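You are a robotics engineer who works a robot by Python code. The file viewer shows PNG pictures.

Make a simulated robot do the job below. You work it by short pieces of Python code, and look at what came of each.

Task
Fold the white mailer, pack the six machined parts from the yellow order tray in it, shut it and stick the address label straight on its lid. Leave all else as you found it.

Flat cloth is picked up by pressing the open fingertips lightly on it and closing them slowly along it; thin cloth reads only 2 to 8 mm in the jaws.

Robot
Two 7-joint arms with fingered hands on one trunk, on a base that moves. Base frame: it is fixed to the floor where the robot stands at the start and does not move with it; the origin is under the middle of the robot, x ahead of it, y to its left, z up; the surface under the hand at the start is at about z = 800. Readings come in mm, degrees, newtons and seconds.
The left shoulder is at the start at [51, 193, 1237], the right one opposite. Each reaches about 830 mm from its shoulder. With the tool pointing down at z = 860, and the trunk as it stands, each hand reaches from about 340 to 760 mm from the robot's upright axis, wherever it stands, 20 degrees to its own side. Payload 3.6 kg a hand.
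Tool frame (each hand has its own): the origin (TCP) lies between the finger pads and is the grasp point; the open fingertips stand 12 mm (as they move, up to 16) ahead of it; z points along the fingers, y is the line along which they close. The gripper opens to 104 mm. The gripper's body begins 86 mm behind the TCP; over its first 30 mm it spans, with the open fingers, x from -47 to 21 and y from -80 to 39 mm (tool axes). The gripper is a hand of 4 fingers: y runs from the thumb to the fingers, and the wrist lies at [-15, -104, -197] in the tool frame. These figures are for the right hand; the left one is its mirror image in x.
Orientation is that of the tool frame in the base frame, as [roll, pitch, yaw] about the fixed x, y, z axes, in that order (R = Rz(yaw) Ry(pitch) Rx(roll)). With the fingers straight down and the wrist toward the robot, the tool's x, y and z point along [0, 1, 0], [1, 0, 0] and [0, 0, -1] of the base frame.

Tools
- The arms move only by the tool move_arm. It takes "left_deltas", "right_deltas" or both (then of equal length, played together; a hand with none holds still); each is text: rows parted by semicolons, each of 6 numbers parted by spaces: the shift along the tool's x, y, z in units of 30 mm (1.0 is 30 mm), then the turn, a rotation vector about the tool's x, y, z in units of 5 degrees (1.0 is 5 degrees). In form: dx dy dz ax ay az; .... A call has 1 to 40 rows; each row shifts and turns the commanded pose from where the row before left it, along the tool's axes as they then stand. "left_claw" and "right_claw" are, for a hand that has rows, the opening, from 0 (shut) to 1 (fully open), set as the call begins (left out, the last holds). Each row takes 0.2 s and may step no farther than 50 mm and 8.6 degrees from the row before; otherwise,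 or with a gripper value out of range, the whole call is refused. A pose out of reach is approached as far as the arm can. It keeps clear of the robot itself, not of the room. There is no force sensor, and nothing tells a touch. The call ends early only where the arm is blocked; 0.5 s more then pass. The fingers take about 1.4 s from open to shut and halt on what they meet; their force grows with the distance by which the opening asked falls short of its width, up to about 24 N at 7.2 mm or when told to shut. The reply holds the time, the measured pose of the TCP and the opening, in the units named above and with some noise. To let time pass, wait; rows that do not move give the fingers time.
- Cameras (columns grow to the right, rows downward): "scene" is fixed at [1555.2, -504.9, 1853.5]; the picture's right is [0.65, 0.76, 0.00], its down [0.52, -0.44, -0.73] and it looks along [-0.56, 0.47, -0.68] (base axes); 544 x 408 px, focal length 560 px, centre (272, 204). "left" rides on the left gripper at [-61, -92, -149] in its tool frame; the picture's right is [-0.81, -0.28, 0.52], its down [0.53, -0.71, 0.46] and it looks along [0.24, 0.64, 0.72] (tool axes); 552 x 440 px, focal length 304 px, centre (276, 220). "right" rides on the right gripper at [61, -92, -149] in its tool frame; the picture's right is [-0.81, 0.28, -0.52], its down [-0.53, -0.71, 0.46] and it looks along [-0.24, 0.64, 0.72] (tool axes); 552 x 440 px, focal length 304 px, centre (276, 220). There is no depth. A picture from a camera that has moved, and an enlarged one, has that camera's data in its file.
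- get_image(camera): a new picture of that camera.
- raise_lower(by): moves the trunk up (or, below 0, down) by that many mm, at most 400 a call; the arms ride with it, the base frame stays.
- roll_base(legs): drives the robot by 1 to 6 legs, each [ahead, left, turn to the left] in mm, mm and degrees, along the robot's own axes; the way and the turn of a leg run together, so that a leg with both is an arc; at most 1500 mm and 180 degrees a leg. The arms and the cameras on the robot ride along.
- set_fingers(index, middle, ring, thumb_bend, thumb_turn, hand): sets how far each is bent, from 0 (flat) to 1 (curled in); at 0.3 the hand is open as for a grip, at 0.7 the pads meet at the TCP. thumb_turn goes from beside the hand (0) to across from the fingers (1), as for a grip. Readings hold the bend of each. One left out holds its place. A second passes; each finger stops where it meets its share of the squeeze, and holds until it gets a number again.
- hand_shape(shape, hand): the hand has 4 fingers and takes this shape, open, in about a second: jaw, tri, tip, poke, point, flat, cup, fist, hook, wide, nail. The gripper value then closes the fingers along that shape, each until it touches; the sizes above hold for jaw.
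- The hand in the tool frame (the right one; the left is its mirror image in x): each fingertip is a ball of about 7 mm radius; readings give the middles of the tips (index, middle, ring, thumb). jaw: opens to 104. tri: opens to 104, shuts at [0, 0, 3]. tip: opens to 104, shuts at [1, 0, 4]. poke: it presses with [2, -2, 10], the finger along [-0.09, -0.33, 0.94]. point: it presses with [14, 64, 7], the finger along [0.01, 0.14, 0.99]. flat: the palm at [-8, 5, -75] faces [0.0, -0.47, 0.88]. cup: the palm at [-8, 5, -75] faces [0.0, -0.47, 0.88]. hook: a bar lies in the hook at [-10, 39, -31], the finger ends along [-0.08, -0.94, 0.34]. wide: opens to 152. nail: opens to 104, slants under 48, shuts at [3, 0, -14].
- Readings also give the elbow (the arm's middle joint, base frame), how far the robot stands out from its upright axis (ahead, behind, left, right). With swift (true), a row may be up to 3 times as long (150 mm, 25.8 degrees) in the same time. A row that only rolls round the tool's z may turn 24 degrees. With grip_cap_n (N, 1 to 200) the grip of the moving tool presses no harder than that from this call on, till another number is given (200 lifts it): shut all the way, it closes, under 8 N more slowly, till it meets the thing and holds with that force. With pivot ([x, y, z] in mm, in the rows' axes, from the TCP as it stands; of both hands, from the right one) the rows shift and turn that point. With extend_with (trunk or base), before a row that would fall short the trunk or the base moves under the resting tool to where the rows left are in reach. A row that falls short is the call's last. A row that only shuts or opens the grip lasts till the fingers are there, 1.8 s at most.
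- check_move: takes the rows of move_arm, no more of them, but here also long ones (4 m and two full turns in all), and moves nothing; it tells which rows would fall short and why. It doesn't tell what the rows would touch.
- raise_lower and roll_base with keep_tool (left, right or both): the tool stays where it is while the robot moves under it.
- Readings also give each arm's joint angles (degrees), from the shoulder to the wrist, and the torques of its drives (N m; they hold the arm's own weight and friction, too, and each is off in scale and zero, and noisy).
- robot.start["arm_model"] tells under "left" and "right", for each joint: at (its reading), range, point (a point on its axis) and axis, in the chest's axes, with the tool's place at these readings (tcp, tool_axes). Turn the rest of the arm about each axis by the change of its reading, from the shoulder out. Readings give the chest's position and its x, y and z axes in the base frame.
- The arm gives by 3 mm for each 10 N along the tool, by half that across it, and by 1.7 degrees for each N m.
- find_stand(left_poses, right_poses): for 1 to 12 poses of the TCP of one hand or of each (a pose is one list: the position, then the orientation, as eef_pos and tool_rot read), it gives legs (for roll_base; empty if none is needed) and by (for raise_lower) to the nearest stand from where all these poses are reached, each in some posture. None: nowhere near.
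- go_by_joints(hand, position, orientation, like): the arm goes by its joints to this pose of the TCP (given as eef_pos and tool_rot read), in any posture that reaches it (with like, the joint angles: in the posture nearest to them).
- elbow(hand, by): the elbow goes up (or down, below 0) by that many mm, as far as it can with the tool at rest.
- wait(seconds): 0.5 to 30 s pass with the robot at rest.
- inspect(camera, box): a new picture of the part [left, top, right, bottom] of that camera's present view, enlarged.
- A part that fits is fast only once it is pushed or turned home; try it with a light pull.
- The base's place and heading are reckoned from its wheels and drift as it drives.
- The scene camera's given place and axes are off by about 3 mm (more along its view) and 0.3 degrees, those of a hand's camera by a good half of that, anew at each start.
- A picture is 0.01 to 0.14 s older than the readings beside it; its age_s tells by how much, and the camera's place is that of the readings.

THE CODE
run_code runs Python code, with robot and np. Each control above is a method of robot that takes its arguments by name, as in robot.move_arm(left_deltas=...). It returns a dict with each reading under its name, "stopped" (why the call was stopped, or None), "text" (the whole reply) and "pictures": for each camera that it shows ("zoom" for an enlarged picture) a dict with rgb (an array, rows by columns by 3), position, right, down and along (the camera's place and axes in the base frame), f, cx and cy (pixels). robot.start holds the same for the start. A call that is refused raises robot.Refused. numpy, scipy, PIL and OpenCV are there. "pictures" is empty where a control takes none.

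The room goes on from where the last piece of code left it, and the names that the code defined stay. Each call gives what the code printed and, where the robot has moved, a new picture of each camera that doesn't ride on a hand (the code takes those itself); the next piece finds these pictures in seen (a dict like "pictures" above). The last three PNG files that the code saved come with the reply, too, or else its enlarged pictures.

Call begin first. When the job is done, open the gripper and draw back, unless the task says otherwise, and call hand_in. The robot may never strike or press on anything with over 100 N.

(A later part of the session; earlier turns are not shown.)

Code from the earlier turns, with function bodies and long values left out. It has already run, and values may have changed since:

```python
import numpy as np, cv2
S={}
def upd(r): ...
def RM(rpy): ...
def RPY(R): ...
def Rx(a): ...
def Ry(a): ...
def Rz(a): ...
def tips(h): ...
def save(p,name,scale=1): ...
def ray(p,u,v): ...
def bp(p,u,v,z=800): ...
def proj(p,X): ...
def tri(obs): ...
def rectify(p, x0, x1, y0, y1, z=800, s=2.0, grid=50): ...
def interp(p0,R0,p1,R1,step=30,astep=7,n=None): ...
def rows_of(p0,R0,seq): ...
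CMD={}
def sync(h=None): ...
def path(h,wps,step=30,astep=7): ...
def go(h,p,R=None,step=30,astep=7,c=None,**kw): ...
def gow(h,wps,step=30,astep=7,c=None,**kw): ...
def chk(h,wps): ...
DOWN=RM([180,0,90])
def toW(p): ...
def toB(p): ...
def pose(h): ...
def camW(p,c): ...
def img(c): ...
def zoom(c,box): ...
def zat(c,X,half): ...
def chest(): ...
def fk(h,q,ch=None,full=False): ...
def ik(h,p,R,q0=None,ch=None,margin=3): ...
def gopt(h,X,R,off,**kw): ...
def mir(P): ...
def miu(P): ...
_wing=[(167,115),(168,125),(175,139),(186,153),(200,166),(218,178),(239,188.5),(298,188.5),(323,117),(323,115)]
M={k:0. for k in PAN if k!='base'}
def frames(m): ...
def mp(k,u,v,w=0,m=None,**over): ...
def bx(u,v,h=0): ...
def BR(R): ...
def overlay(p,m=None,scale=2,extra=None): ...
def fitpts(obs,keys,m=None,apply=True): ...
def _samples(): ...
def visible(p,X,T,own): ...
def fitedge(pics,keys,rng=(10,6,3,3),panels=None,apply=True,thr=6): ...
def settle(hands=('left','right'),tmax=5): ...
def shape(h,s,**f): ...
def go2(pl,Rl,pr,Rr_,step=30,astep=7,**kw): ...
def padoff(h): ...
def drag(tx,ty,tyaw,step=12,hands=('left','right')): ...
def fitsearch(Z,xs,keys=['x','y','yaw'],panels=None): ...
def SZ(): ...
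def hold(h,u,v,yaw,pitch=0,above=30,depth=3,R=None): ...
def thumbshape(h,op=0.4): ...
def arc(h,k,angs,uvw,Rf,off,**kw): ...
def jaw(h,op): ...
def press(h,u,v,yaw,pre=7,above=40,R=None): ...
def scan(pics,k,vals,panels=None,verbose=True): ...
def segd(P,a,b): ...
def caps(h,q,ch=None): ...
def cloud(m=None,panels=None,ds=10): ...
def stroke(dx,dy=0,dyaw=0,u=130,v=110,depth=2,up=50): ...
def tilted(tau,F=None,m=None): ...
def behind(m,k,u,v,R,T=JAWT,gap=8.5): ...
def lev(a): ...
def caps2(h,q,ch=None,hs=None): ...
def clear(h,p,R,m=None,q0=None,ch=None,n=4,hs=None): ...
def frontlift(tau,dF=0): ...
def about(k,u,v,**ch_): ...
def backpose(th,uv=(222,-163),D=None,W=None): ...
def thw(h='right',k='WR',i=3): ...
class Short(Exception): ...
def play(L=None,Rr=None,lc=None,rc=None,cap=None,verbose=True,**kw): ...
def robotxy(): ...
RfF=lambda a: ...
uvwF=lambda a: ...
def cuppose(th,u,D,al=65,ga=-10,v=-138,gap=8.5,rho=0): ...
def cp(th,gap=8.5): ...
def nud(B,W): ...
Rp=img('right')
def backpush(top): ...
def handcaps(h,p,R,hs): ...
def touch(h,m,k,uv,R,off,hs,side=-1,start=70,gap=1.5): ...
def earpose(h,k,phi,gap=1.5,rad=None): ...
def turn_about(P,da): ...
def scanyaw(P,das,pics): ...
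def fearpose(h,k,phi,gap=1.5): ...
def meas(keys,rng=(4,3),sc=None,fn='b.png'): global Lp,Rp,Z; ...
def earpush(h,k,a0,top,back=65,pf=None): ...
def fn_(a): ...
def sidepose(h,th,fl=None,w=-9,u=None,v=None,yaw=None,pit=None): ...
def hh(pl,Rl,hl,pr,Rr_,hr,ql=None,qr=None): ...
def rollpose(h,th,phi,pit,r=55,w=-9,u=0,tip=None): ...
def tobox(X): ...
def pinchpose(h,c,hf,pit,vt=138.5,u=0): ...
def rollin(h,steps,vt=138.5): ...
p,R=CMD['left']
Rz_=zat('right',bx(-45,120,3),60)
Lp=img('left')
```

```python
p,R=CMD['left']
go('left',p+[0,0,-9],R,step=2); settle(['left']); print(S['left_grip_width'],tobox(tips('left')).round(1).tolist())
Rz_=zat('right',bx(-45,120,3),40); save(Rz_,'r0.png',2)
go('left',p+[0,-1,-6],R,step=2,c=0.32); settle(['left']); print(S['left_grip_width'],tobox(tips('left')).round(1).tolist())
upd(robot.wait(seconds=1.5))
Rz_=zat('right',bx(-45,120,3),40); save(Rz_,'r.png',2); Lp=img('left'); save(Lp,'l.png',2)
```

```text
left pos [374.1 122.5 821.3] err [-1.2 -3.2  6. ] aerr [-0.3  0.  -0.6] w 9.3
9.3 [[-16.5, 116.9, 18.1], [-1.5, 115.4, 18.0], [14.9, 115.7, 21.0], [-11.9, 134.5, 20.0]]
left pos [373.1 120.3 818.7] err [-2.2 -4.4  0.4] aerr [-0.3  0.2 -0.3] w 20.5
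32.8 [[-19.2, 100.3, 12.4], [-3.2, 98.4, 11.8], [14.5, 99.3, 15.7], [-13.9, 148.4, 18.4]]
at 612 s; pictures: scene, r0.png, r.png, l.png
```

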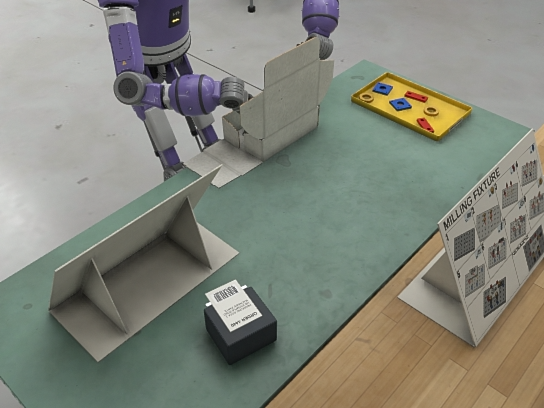

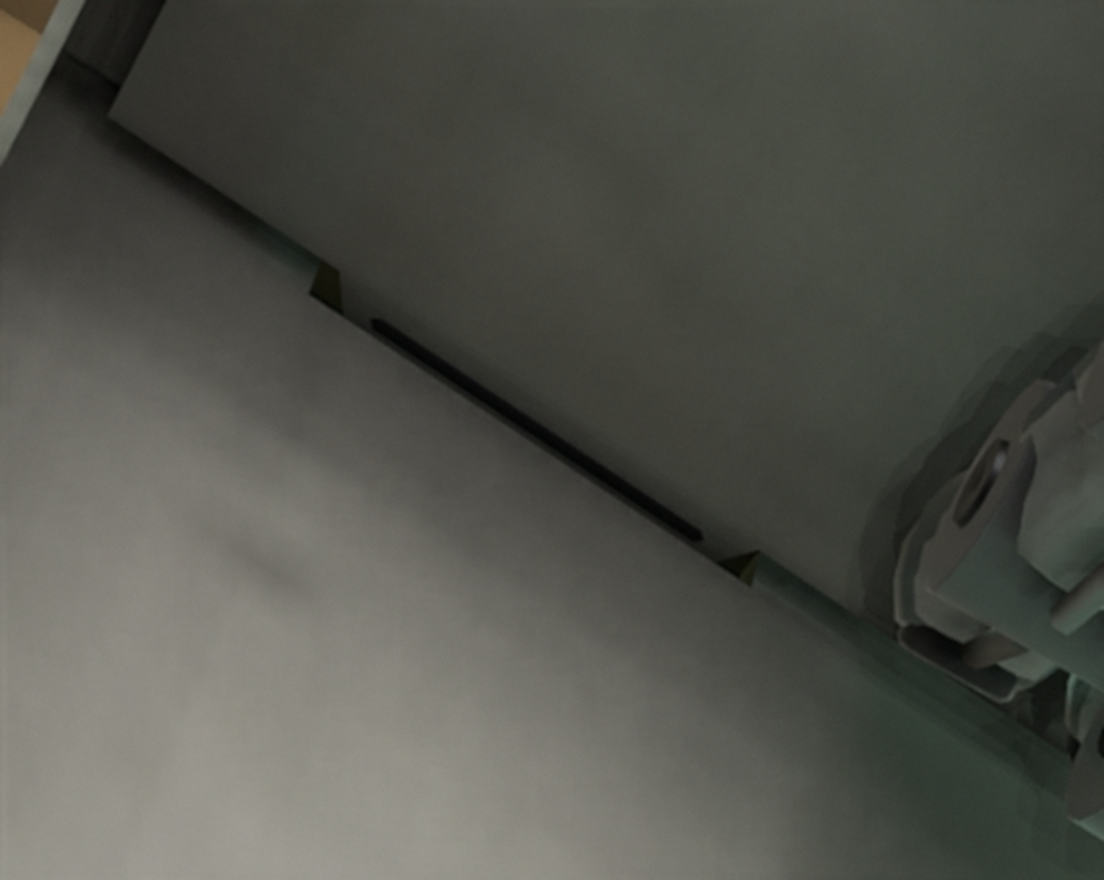

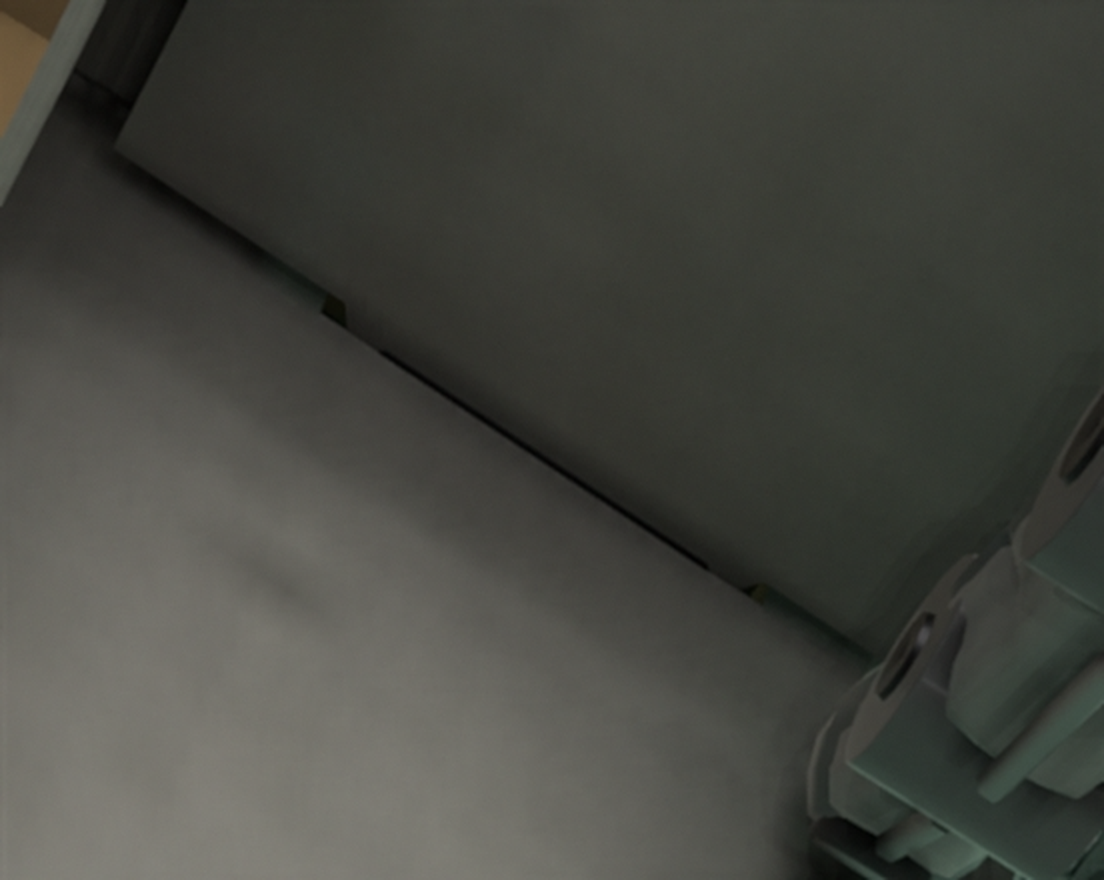

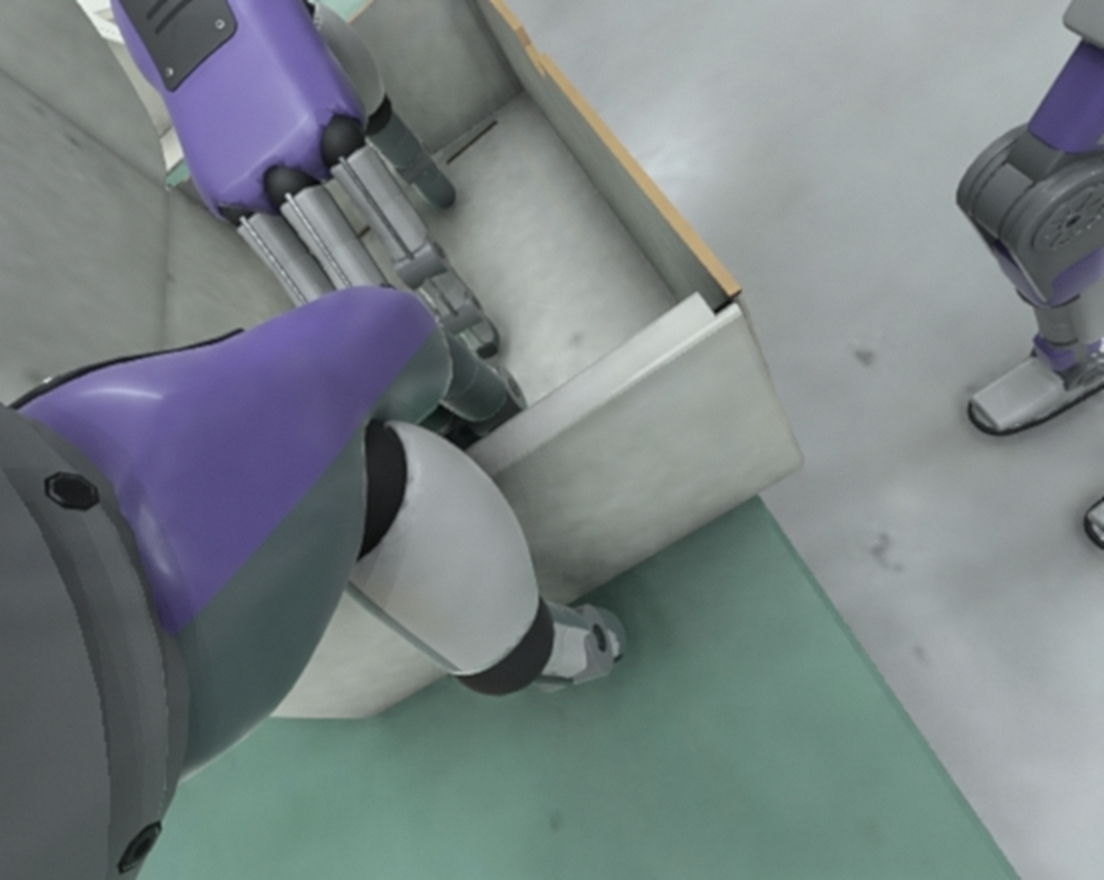

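```python
R=BR(Rz(-90)@DOWN)
gow('left',[(bx(-11,124,60),R),(bx(-11,124,115),R)],step=12,verbose=False)
meas(['x','y','yaw','F','B'],rng=(4,3),fn=None)
go('left',bx(-8,129,115),R,c=0.0,verbose=False); settle(['left']); print(tobox(tips('left')).round(1).tolist())
go('left',bx(-8,130,100),R,step=5,verbose=False); go('left',bx(-8,130,91),R,step=2); print(tobox(tips('left')).round(1).tolist())
go('left',bx(-11,135,150),R,step=15,c=0.9,verbose=False); settle(['left'])
Rz_=zat('right',bx(-45,120,3),40); save(Rz_,'r.png',2)
sync('right')
go('right',CMD['right'][0]+[0,0,12],None,step=4,verbose=False); go('right',CMD['right'][0]+[0,0,110],None,step=20)
meas(['x','y','yaw','F','B','D','WR','FR','BR'],rng=(4,3)); Rz_=zat('right',bx(0,120,30),110); save(Rz_,'r0.png',2)
```

```text
{'x': 384.7, 'y': -2.7, 'yaw': -0.8, 'F': 89.4, 'B': 89.6} n 339 med 0.64
[[-15.4, 124.4, 108.9], [1.2, 124.4, 111.7], [18.7, 123.2, 113.5], [-7.5, 129.3, 112.0]]
left pos [376.4 123.5 895.3] err [-2.1 -3.9  4.3] aerr [-0.2  0.3 -0.3] w 0.0
[[-17.7, 124.0, 90.0], [-0.3, 122.8, 93.7], [17.2, 121.6, 95.5], [-9.0, 127.6, 93.9]]
right pos [370.5 -40.2 928. ] err [-0.6  0.2 -7.2] aerr [-1.   0.4  0.1] w 91.5
{'x': 384.1, 'y': -1.8, 'yaw': -0.6, 'F': 89.3, 'B': 89.5, 'D': 1.3, 'WR': 18.7, 'FR': 84.4, 'BR': 88.9} n 386 med 0.46
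at 625 s; pictures: scene, r.png, b.png, r0.png
```

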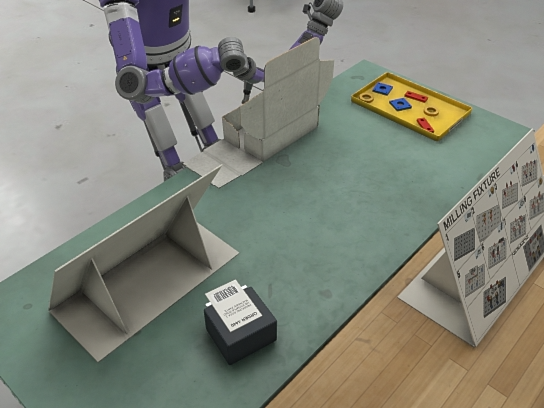

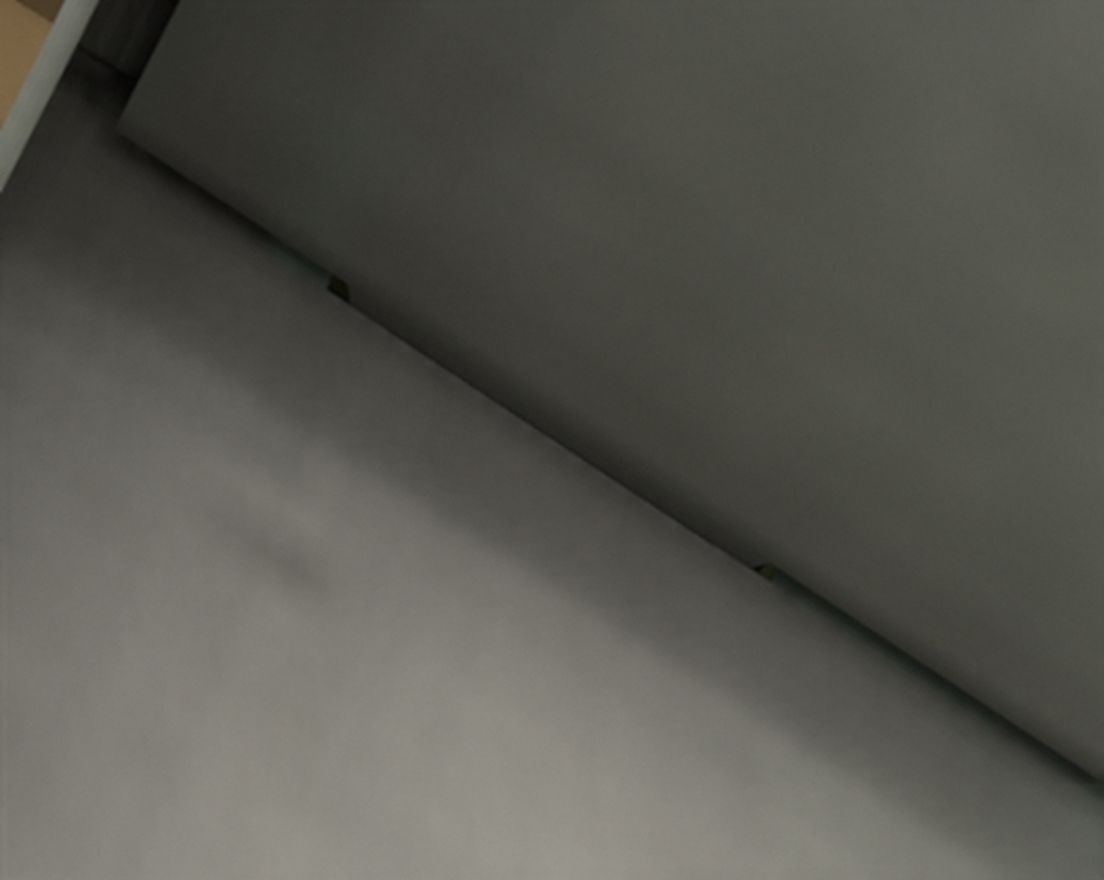

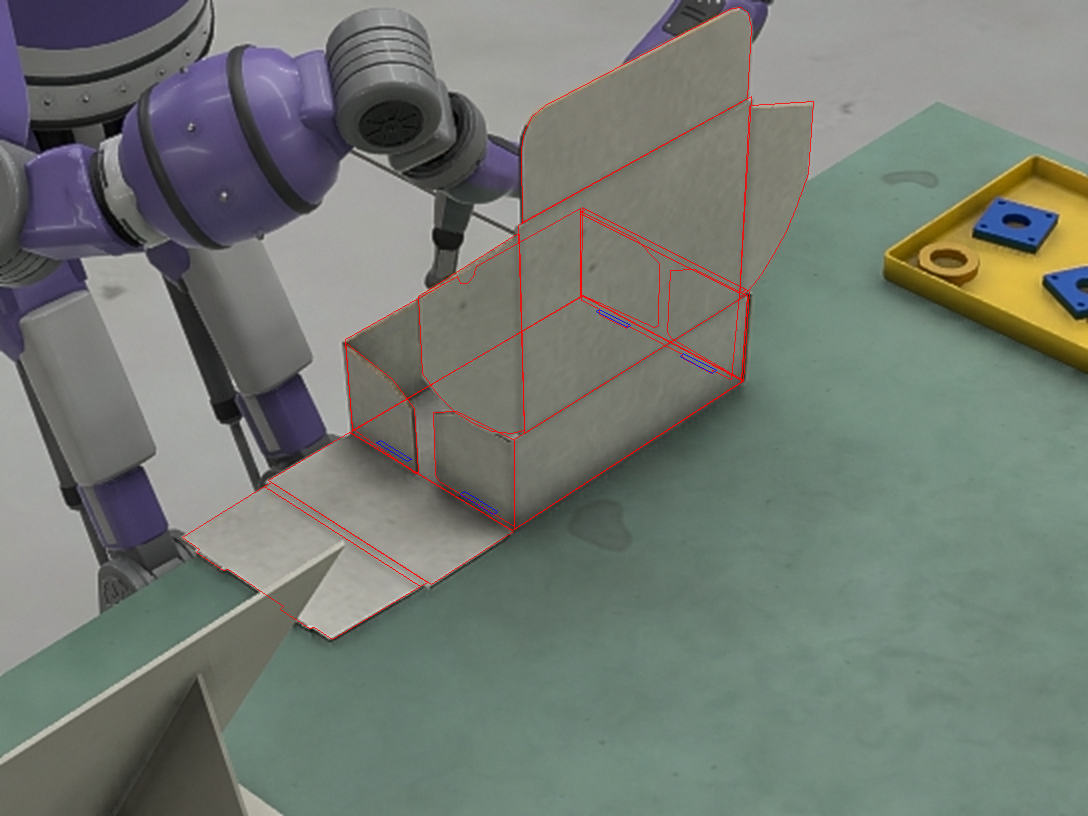

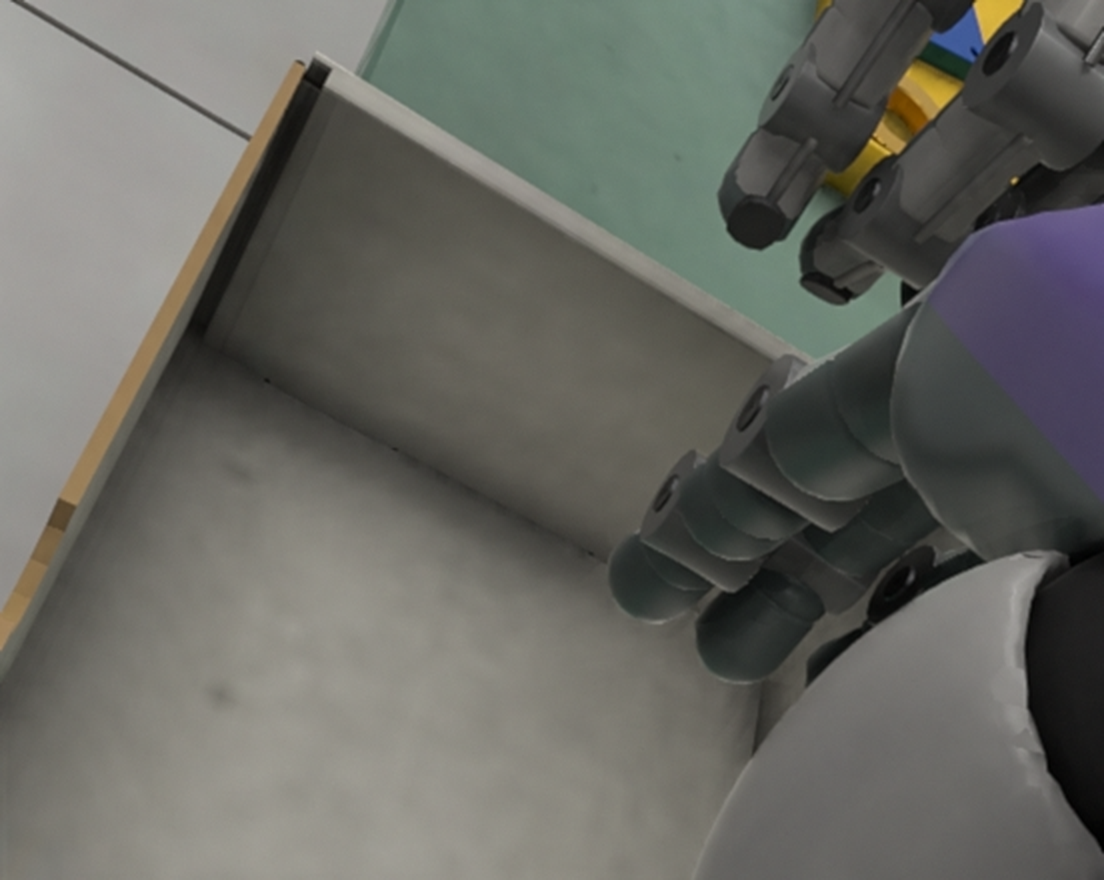

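```python
sync(); M.update(L=90,L1=90,L2=90)
def wingback(W,gap=8.5,yaw=None):
    m=dict(M); m['WR']=W; R=BR(Rz(-W*0.7 if yaw is None else yaw)@Ry(-25)@DOWN)
    T_=np.array(S['right_fingertips'])[:3]; Rk,tk=frames(m)['WR']; n=Rk[:,2]
    p=mp('WR',262,-166,0,m=m)-R@T_[1]; d=((p+T_@R.T-tk)@n).min()
    return p+n*(gap-d),R,m
p1,R1,m=wingback(19,gap=30,yaw=0)
w0=[(bx(-25,-130,160),BR(Rz(55)@Ry(-12)@DOWN)),(p1,R1)]
q=None
for p,R in w0+[wingback(W)[:2] for W in (19,0,-20)]:
    r_=clear('right',p,R,None,q,hs='jaw',n=3); q=r_[0]; print(tobox(p).round(0),r_)
print(chk('right',w0)[:30])
```

```text
[ -25. -130.  160.] (array([ 34.,  35., -11., 123.,  62., -76., -19.]), 0.0, [(46, 'ring1', 'D'), (50, 'ring0', 'WR'), (52, 'palmB', 'WR')])
[ -15. -141.  159.] (array([ 13.,   1., -11., 139., -11., -70.,  10.]), 0.0, [(18, 'ring1', 'WR'), (22, 'mid1', 'WR'), (29, 'idx1', 'WR')])
[  13. -138.  159.] (array([ 18.,  -8., -15., 131., -31., -71.,  17.]), 0.0, [(-4, 'ring1', 'WR'), (-3, 'mid1', 'WR'), (0, 'idx1', 'WR')])
[  25. -155.  159.] (array([ 20.,   4.,  -8., 132.,  -7., -70.,  10.]), 0.0, [(-6, 'idx1', 'WR'), (-5, 'mid1', 'WR'), (-5, 'ring1', 'WR')])
[  40. -168.  160.] (array([ 23.,  15.,  -3., 128.,  18., -66.,   2.]), 0.0, [(-5, 'idx1', 'WR'), (-3, 'idx0', 'WR'), (-1, 'mid0', 'WR')])
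every row is in reach
right fi
at 625 s; pictures: scene
```

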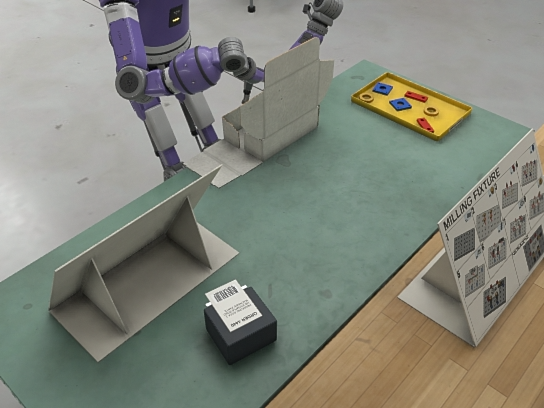

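```python
gow('right',[(bx(-12,-70,150),BR(Rz(75)@DOWN)),(bx(-22,-150,165),BR(Rz(45)@Ry(-15)@DOWN))],step=25)
go('left',bx(-8,70,150),BR(Rz(-82)@DOWN),verbose=False)
press('left',-5,42,-82,pre=8,above=100)
wps=[wingback(19,gap=28,yaw=15)[:2]]; gow('right',wps,step=20,verbose=False)
wps=[wingback(W,yaw=15)[:2] for W in (19,8,0,-10,-22)]; gow('right',wps,step=8)
M.update(WR=-15); meas(['x','y','yaw','B','D','WR'],rng=(8,5,3),fn='b0.png')
gow('right',[wingback(19,gap=28,yaw=15)[:2]],step=12)
M.update(WR=3,D=1); meas(['x','y','yaw','B','D','WR'],rng=(8,5,3)); overlay(Rp).save('r.png')
```

```text
right pos [ 361.1 -151.1  963.7] err [ 0.6  0.4 -1.3] aerr [-0.1 -0.1  0.1] w 91.5
left pos [378.5  36.7 812.4] err [-1.  -3.5  6.6] aerr [-0.8 -0.6  0.1] w 93.0
[[379.9, -17.5, 809.2], [394.8, -13.8, 810.9], [412.2, -13.5, 812.8], [371.4, 90.9, 808.5]] [104.3, 31.5, -125.0, 88.8, -56.6, 19.9, 124.6] [10.1, 0.21, 1.98, 0.02, -0.4, 0.08, -0.12]
right pos [ 423.6 -169.9  959.1] err [-0.9  1.4 -0.5] aerr [-0.1 -0.2 -0.2] w 91.5
{'x': 384.8, 'y': -1.8, 'yaw': -0.7, 'B': 87.6, 'D': 3.0, 'WR': -6.6} n 267 med 0.5
right pos [ 366.7 -155.2  957.5] err [-1.   0.8 -1.3] aerr [-0.1 -0.3 -0.1] w 91.5
{'x': 384.9, 'y': -2.0, 'yaw': -0.6, 'B': 86.9, 'D': 3.8, 'WR': 3.4} n 291 med 0.58
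at 640 s; pictures: scene, b0.png, b.png, r.png
```

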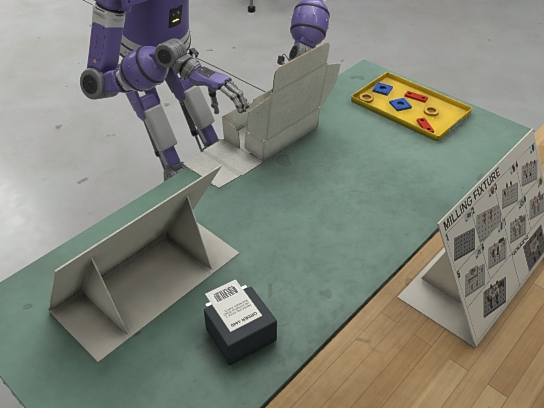

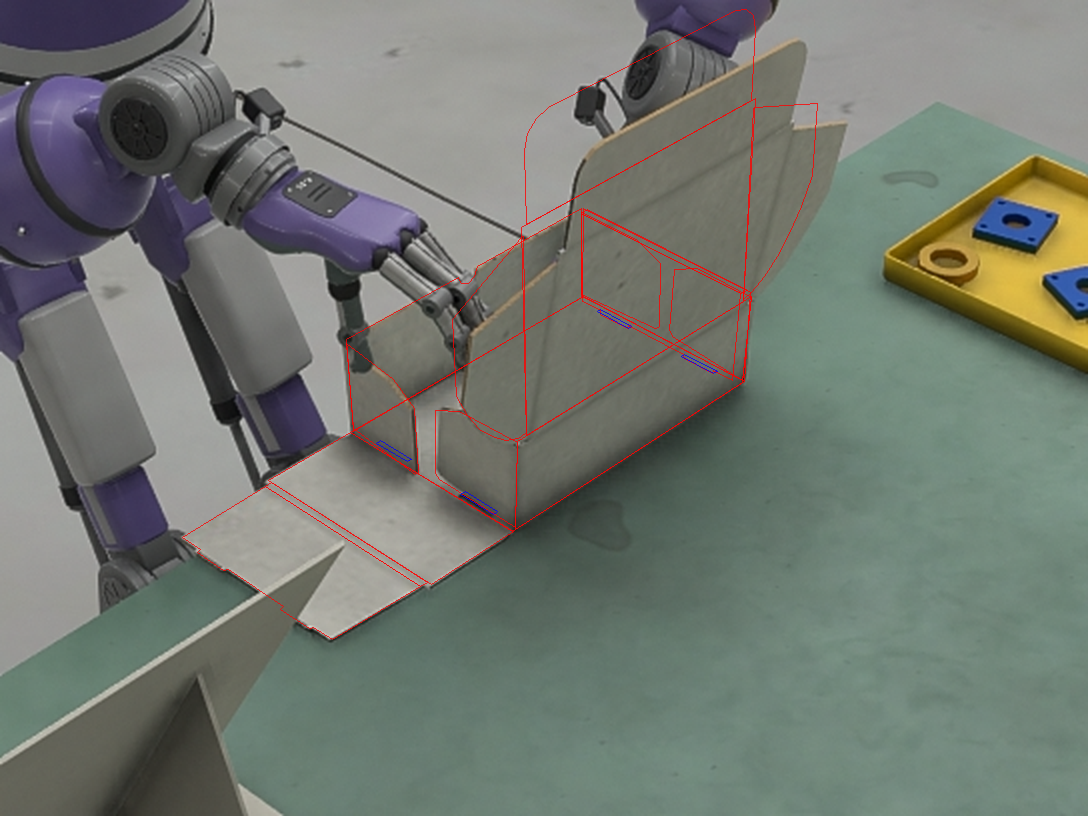

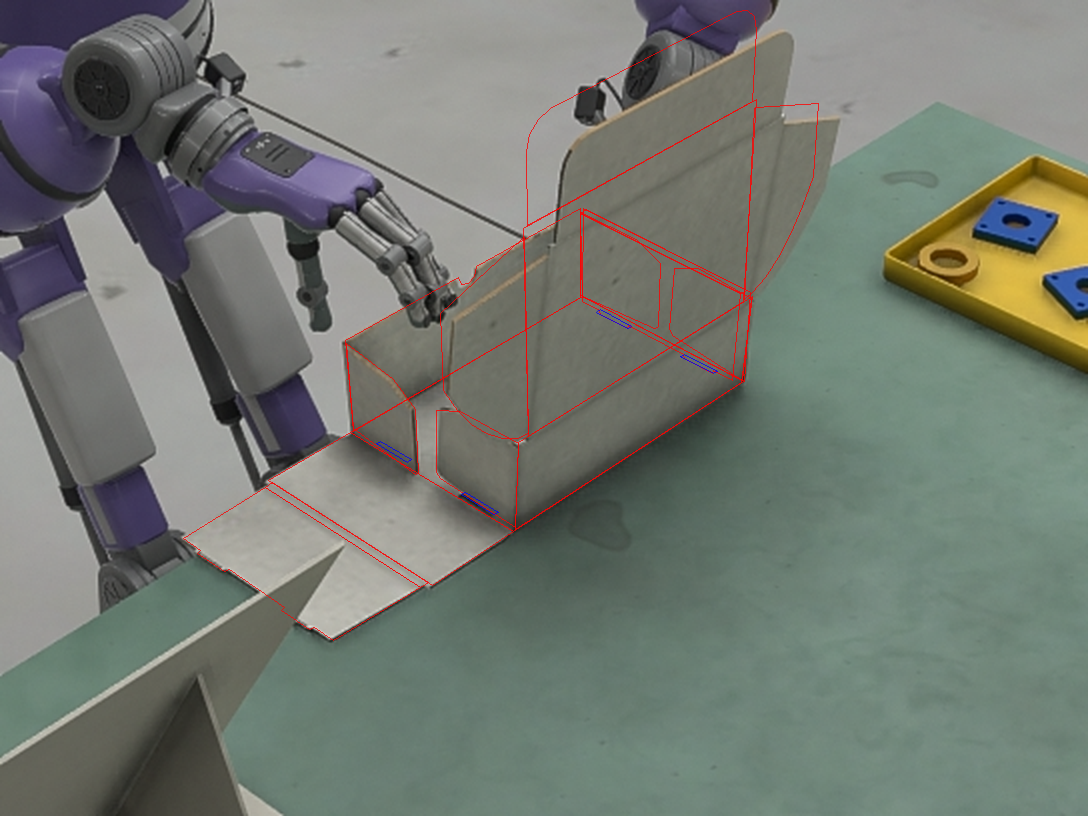

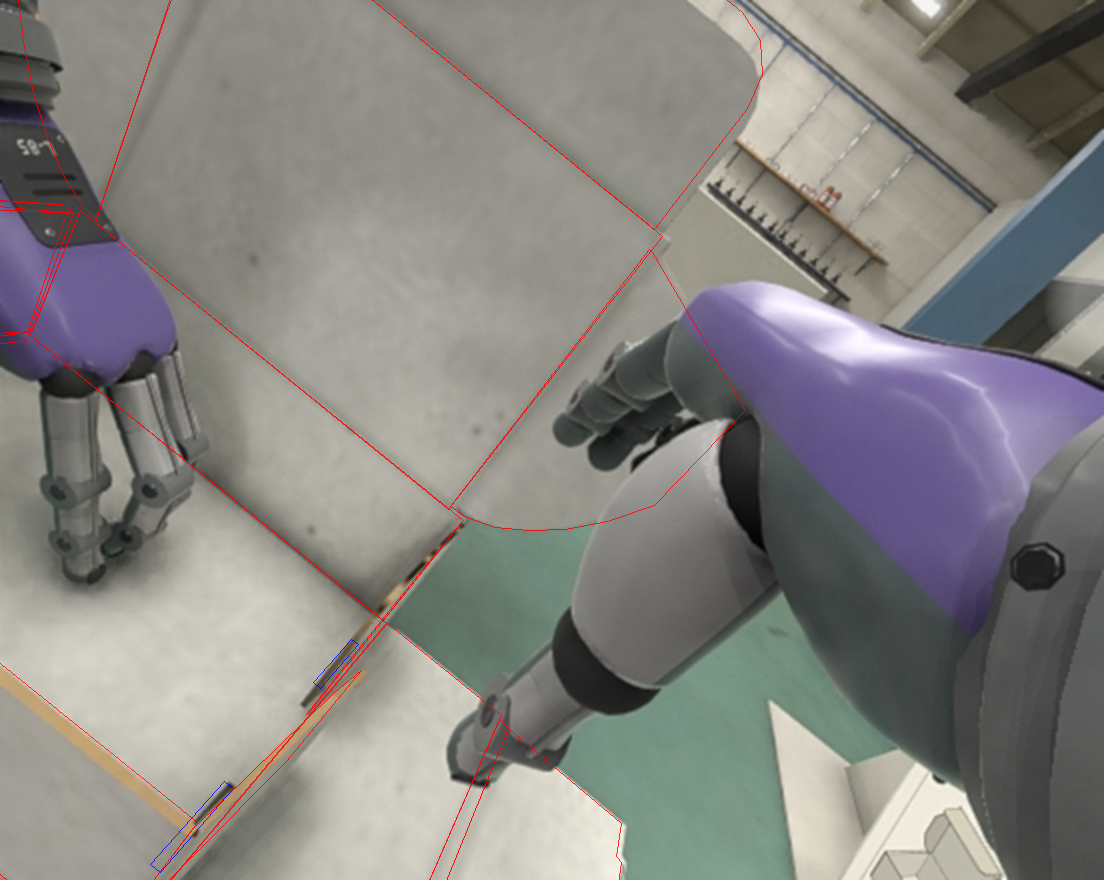

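```python
M.update(B=89,D=-11,WR=15)
meas(['x','y','yaw','B','D','WR','WL','T','BR','FR'],rng=(8,5,3),sc=[('D',np.arange(-25,0,1.),['D','T','WL'])]); overlay(Rp).save('r.png')
print([tobox(mp('WR',u,-v)).round(1).tolist() for u,v in _wing])
```

```text
scan D -8.0
{'x': 385.9, 'y': -2.9, 'yaw': -1.1, 'B': 88.1, 'D': -7.3, 'WR': 8.0, 'WL': 0.7, 'T': 5.6, 'BR': 92.4, 'FR': 85.1} n 358 med 0.63
[[88.0, -115.0, 83.4], [86.8, -124.9, 84.6], [86.0, -138.8, 91.9], [85.8, -152.6, 103.0], [86.2, -165.5, 117.1], [87.4, -177.4, 135.2], [89.4, -187.8, 156.1], [98.8, -187.8, 214.4], [112.7, -117.0, 237.5], [112.9, -115.0, 237.4]]
at 640 s; pictures: b.png, r.png
```

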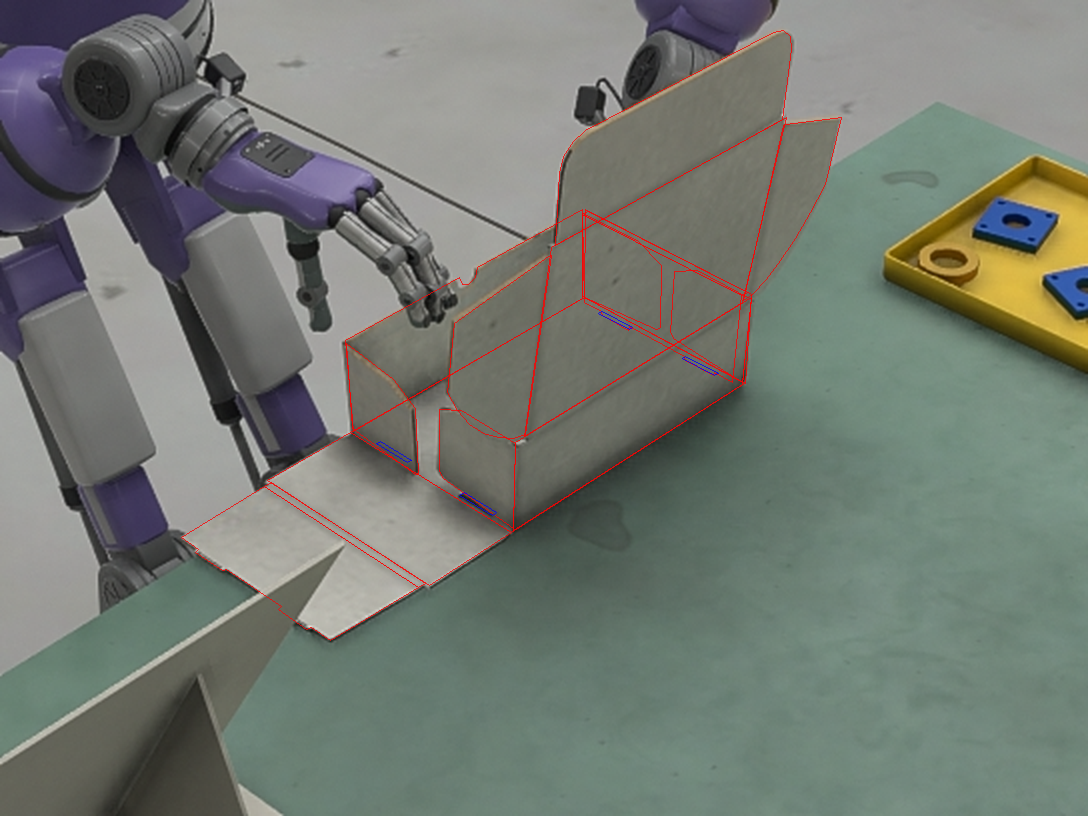

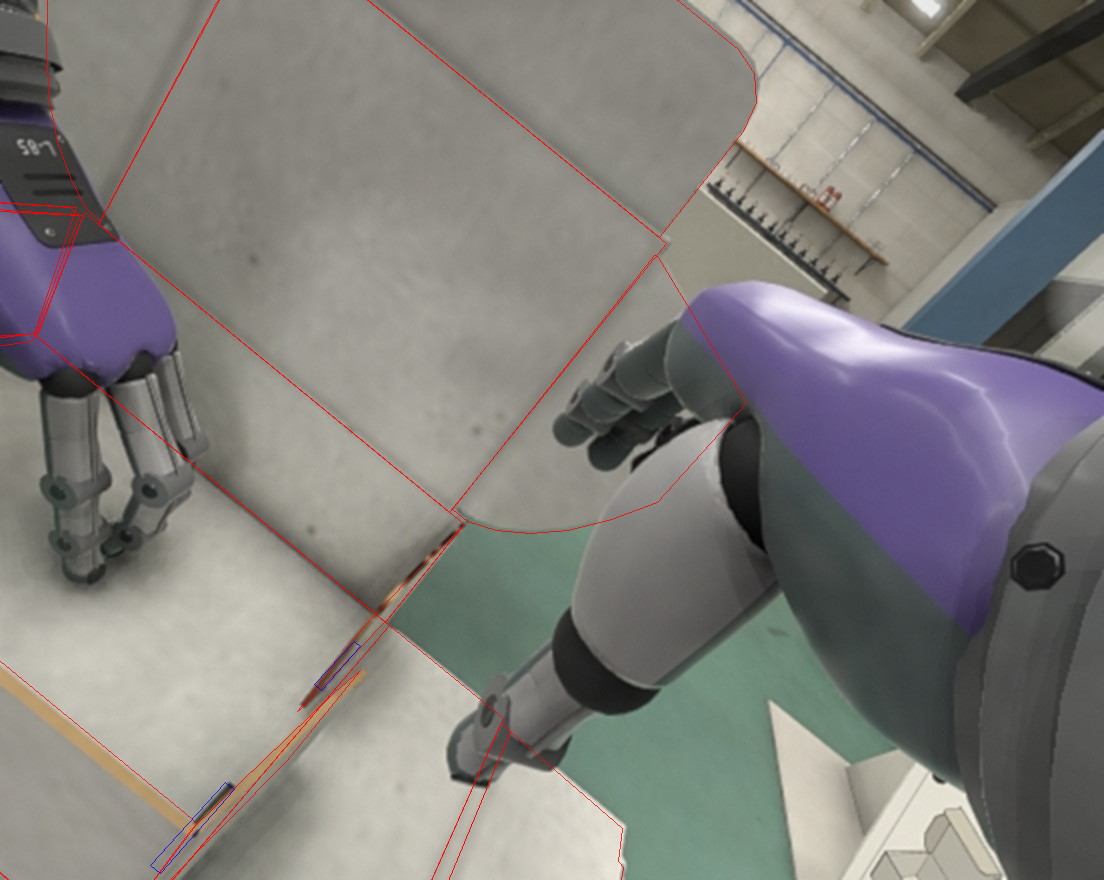

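```python
R=BR(Rz(35)@Ry(-20)@DOWN)
wps=[(bx(-70,-250,140),R)]; print(chk('right',wps)[:30]); gow('right',wps,step=25)
THR=thumbshape('right')
p,R,m=sidepose('right',0,u=-110,w=-14)
print(clear('right',p,R,None,hs='thumb'), chk('right',[(p+[0,0,50],R),(p,R)])[:30])
gow('right',[(p+[-5,0,50],R),(p,R)],step=20)
meas(['x','y','yaw'],rng=(4,3)); overlay(Rp,extra=[(321,y,800) for y in range(-400,0,40)]+[tips('right')[3]]).save('r.png'); print(tobox(tips('right')))
```

```text
every row is in reach
right fi
right pos [ 309.1 -248.3  942.4] err [-1.9  3.2  2.4] aerr [ 0.  -0.2  0.1] w 91.5
[0.0, 0.0, 0.0, 0.41, 1.0] [[11.2, 95.6, -24.7], [-10.9, 107.0, -20.1], [-32.4, 97.6, -24.1], [1.0, -29.4, -15.5]]
(array([ -5.,  43.,  -1., 108.,  77., -27., -47.]), 0.0, [(28, 'mid0', 'R'), (30, 'ring0', 'R2'), (31, 'idx0', 'R'), (31, 'th2', 'R2')]) every row is in reach
right fi
right pos [ 297.  -257.2  781.3] err [-1.4  2.  -1.7] aerr [ 0.1 -0.3  0.2] w 110.8
{'x': 385.8, 'y': -3.0, 'yaw': -1.1} n 344 med 0.56
[[ -24.16 -199.87   37.61]
 [  -1.38 -210.84   37.29]
 [   2.68 -234.29   37.82]
 [-111.4  -274.04  -14.36]]
at 655 s; pictures: scene, b.png, r.png
```

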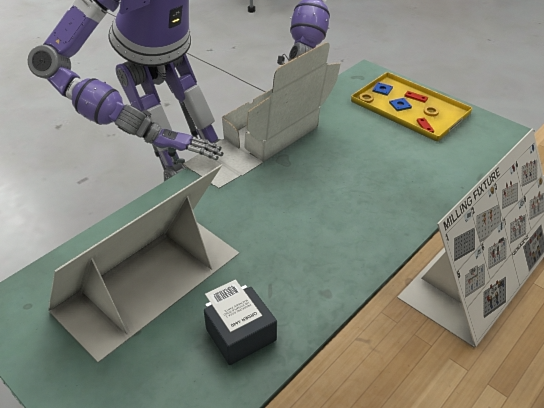

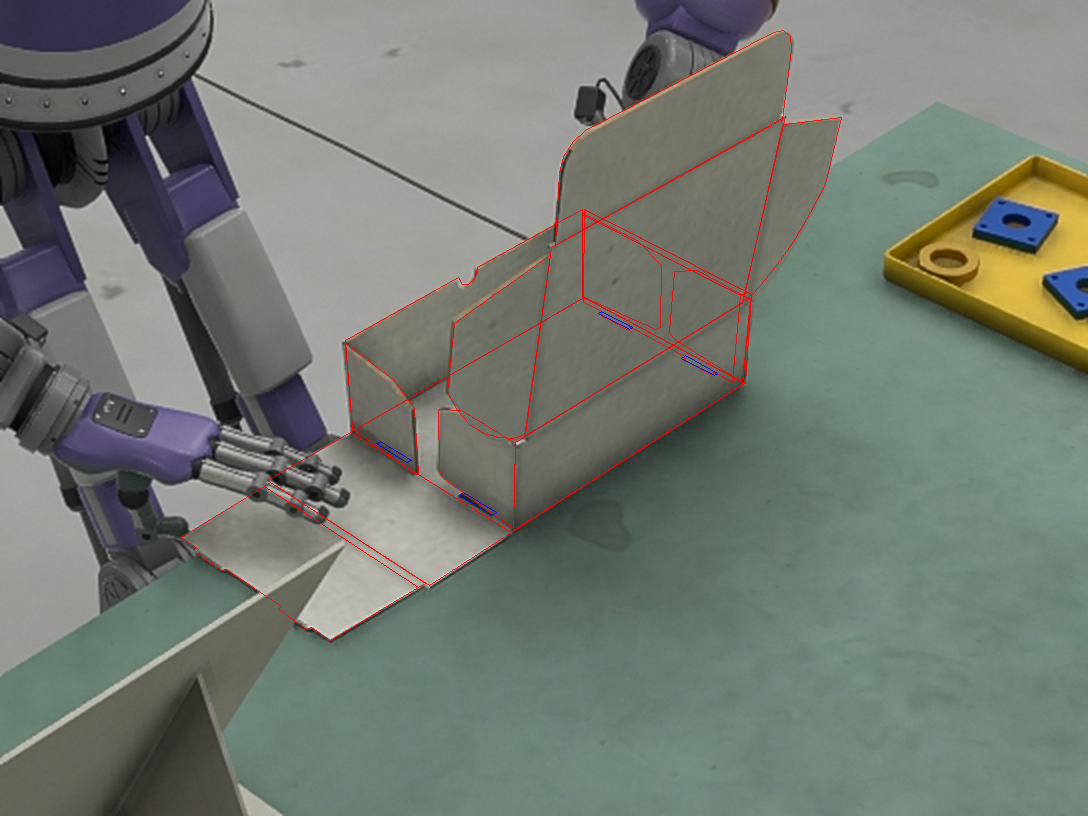

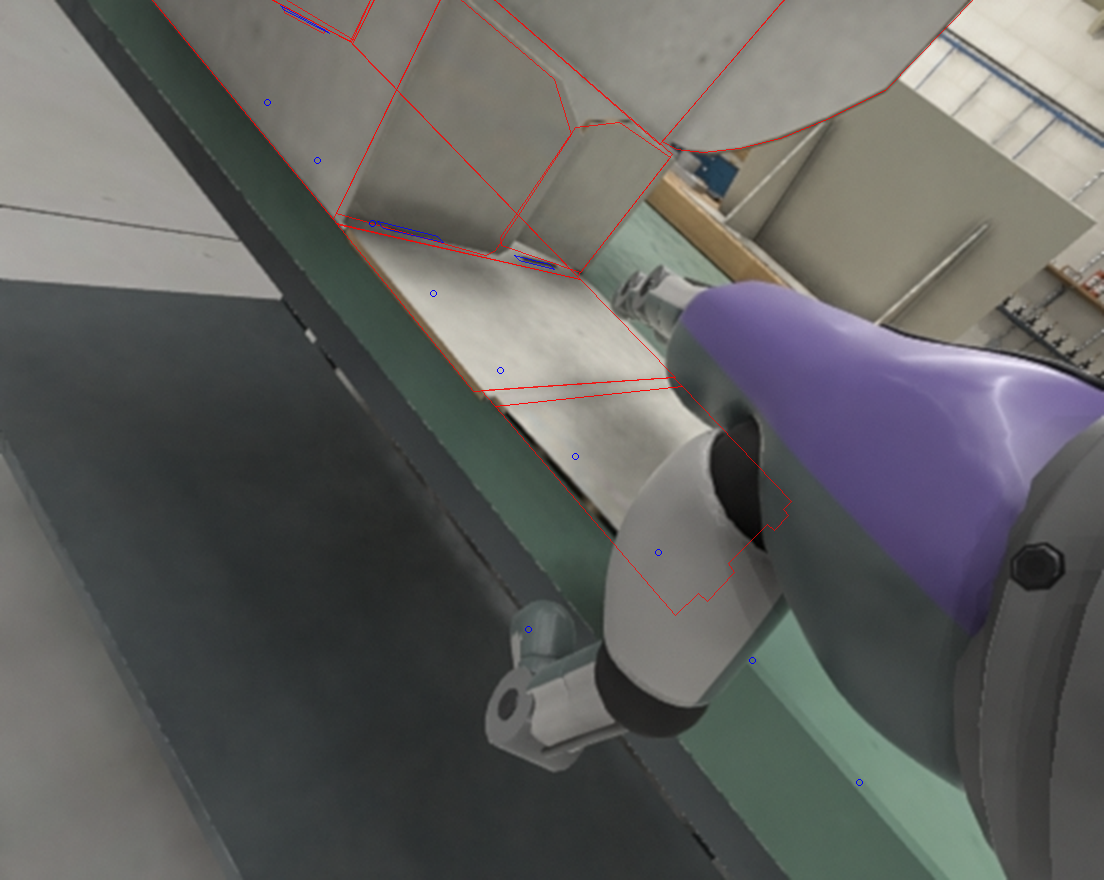

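```python
gow('right',[sidepose('right',0,u=-70,v=274,w=-13)[:2]],step=8); print(tobox(tips('right')[3]),tips('right')[3])
wps=[sidepose('right',t,u=u,v=v)[:2] for t,u,v in ((0,-70,274),(3,-70,275),(7,-68,276),(12,-67,277),(18,-66,278),(25,-65,279),(32,-64,279),(40,-62,279))]
print(chk('right',wps)[:30]); gow('right',wps,step=8)
M.update(R=43,R1=7,R2=7)
meas(['x','y','yaw','R','R2'],rng=(8,5,3)); save(Rp,'r.png',2)
```

```text
right pos [ 336.6 -255.7  783. ] err [-1.8  2.4 -1. ] aerr [ 0.1 -0.1  0. ] w 111.0
[ -71.81 -271.7   -12.55] [ 308.75 -273.27  787.45]
every row is in reach
right fi
right pos [ 326.6 -199.2  904.2] err [-0.1  2.1 -1.4] aerr [-0.1  0.   0.1] w 111.7
{'x': 387.6, 'y': -4.6, 'yaw': 0.2, 'R': 44.2, 'R2': 7.4} n 383 med 0.67
at 661 s; pictures: scene, b.png, r.png
```

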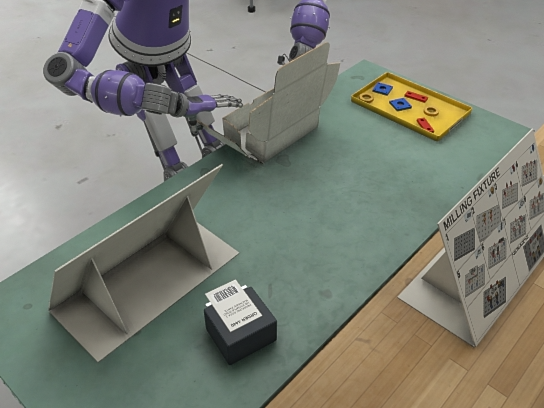

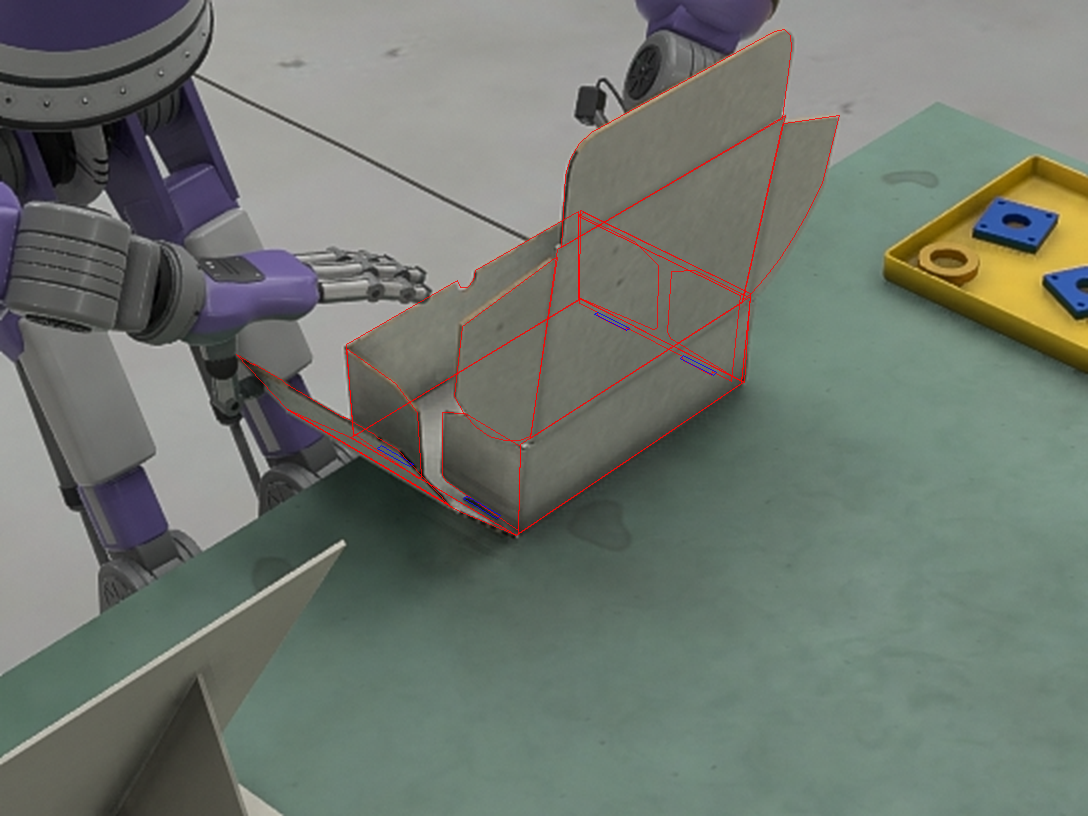

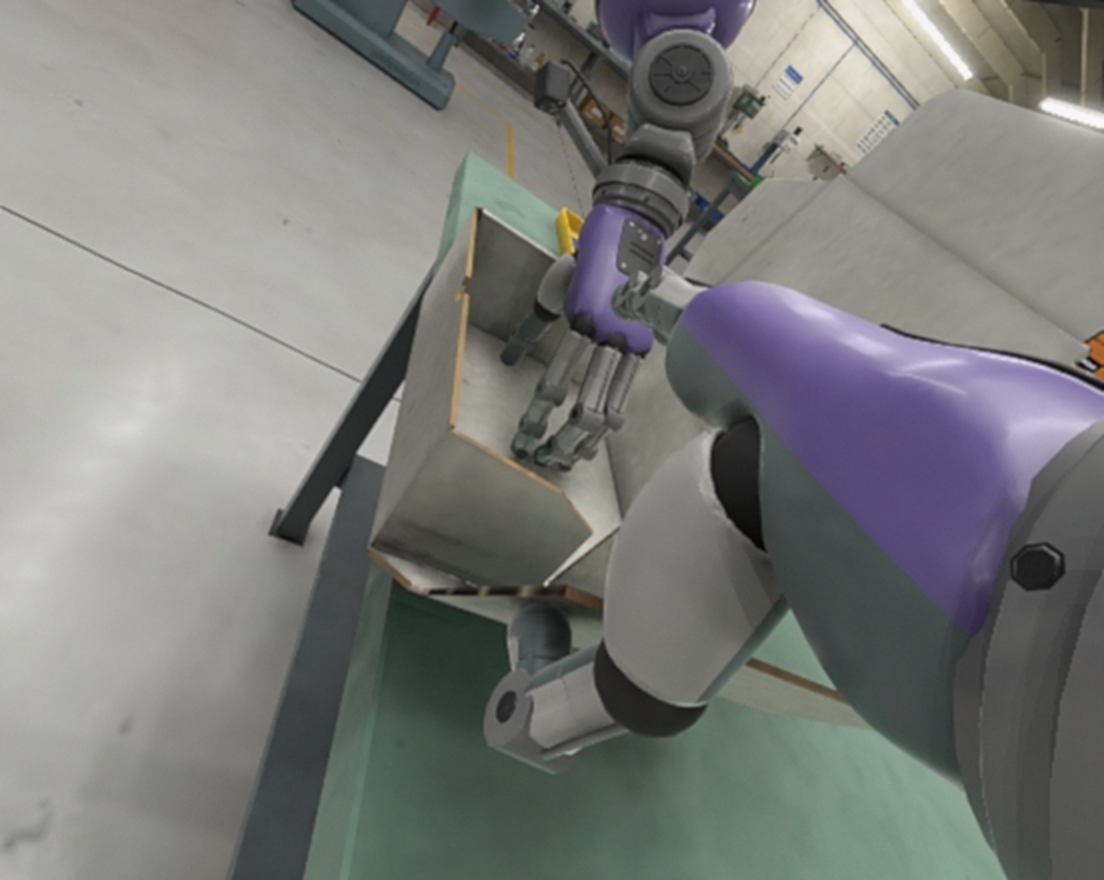

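```python
print(tobox(tips('right')[3]))
seq=[(48,8,-66),(56,8,-65),(64,8,-64),(72,8,-63),(80,7,-62),(87,7,-62),(90,9,-62),(90,15,-62)]
wps=[sidepose('right',t,fl,u=u,pit=-17)[:2] for t,fl,u in seq]
print([hh(*pose('left'),'jaw',p,R,'thumb')[0] for p,R in wps[-2:]],chk('right',wps)[:30])
gow('right',wps[:4],step=10,verbose=False)
M.update(R=75,R1=7,R2=7); meas(['x','y','yaw','R','R2','WR','D'],rng=(6,3),fn='b0.png')
if abs(M['WR']-8)<5:
    wps=[sidepose('right',t,fl,u=u,pit=-17)[:2] for t,fl,u in seq[4:]]
    gow('right',wps,step=10)
    M.update(R=89,R1=16,R2=16); meas(['x','y','yaw','R','R2','WR','D'],rng=(6,3)); save(Lp,'l.png',2)
```

```text
[ -69.22 -226.2   109.91]
[(64, 'flange', 'mid0'), (51, 'flange', 'mid0')] every row is in reach
right fi
{'x': 387.7, 'y': -4.8, 'yaw': 0.4, 'R': 72.1, 'R2': 8.8, 'WR': 8.5, 'D': -7.2} n 340 med 0.6
right pos [332.6 -74.1 941.1] err [-0.4  1.2 -0.1] aerr [ 0.2  0.2 -0.3] w 112.3
{'x': 387.2, 'y': -4.6, 'yaw': 0.4, 'R': 87.8, 'R2': 21.1, 'WR': 10.4, 'D': -7.2} n 295 med 0.8
at 666 s; pictures: scene, b0.png, b.png, l.png
```

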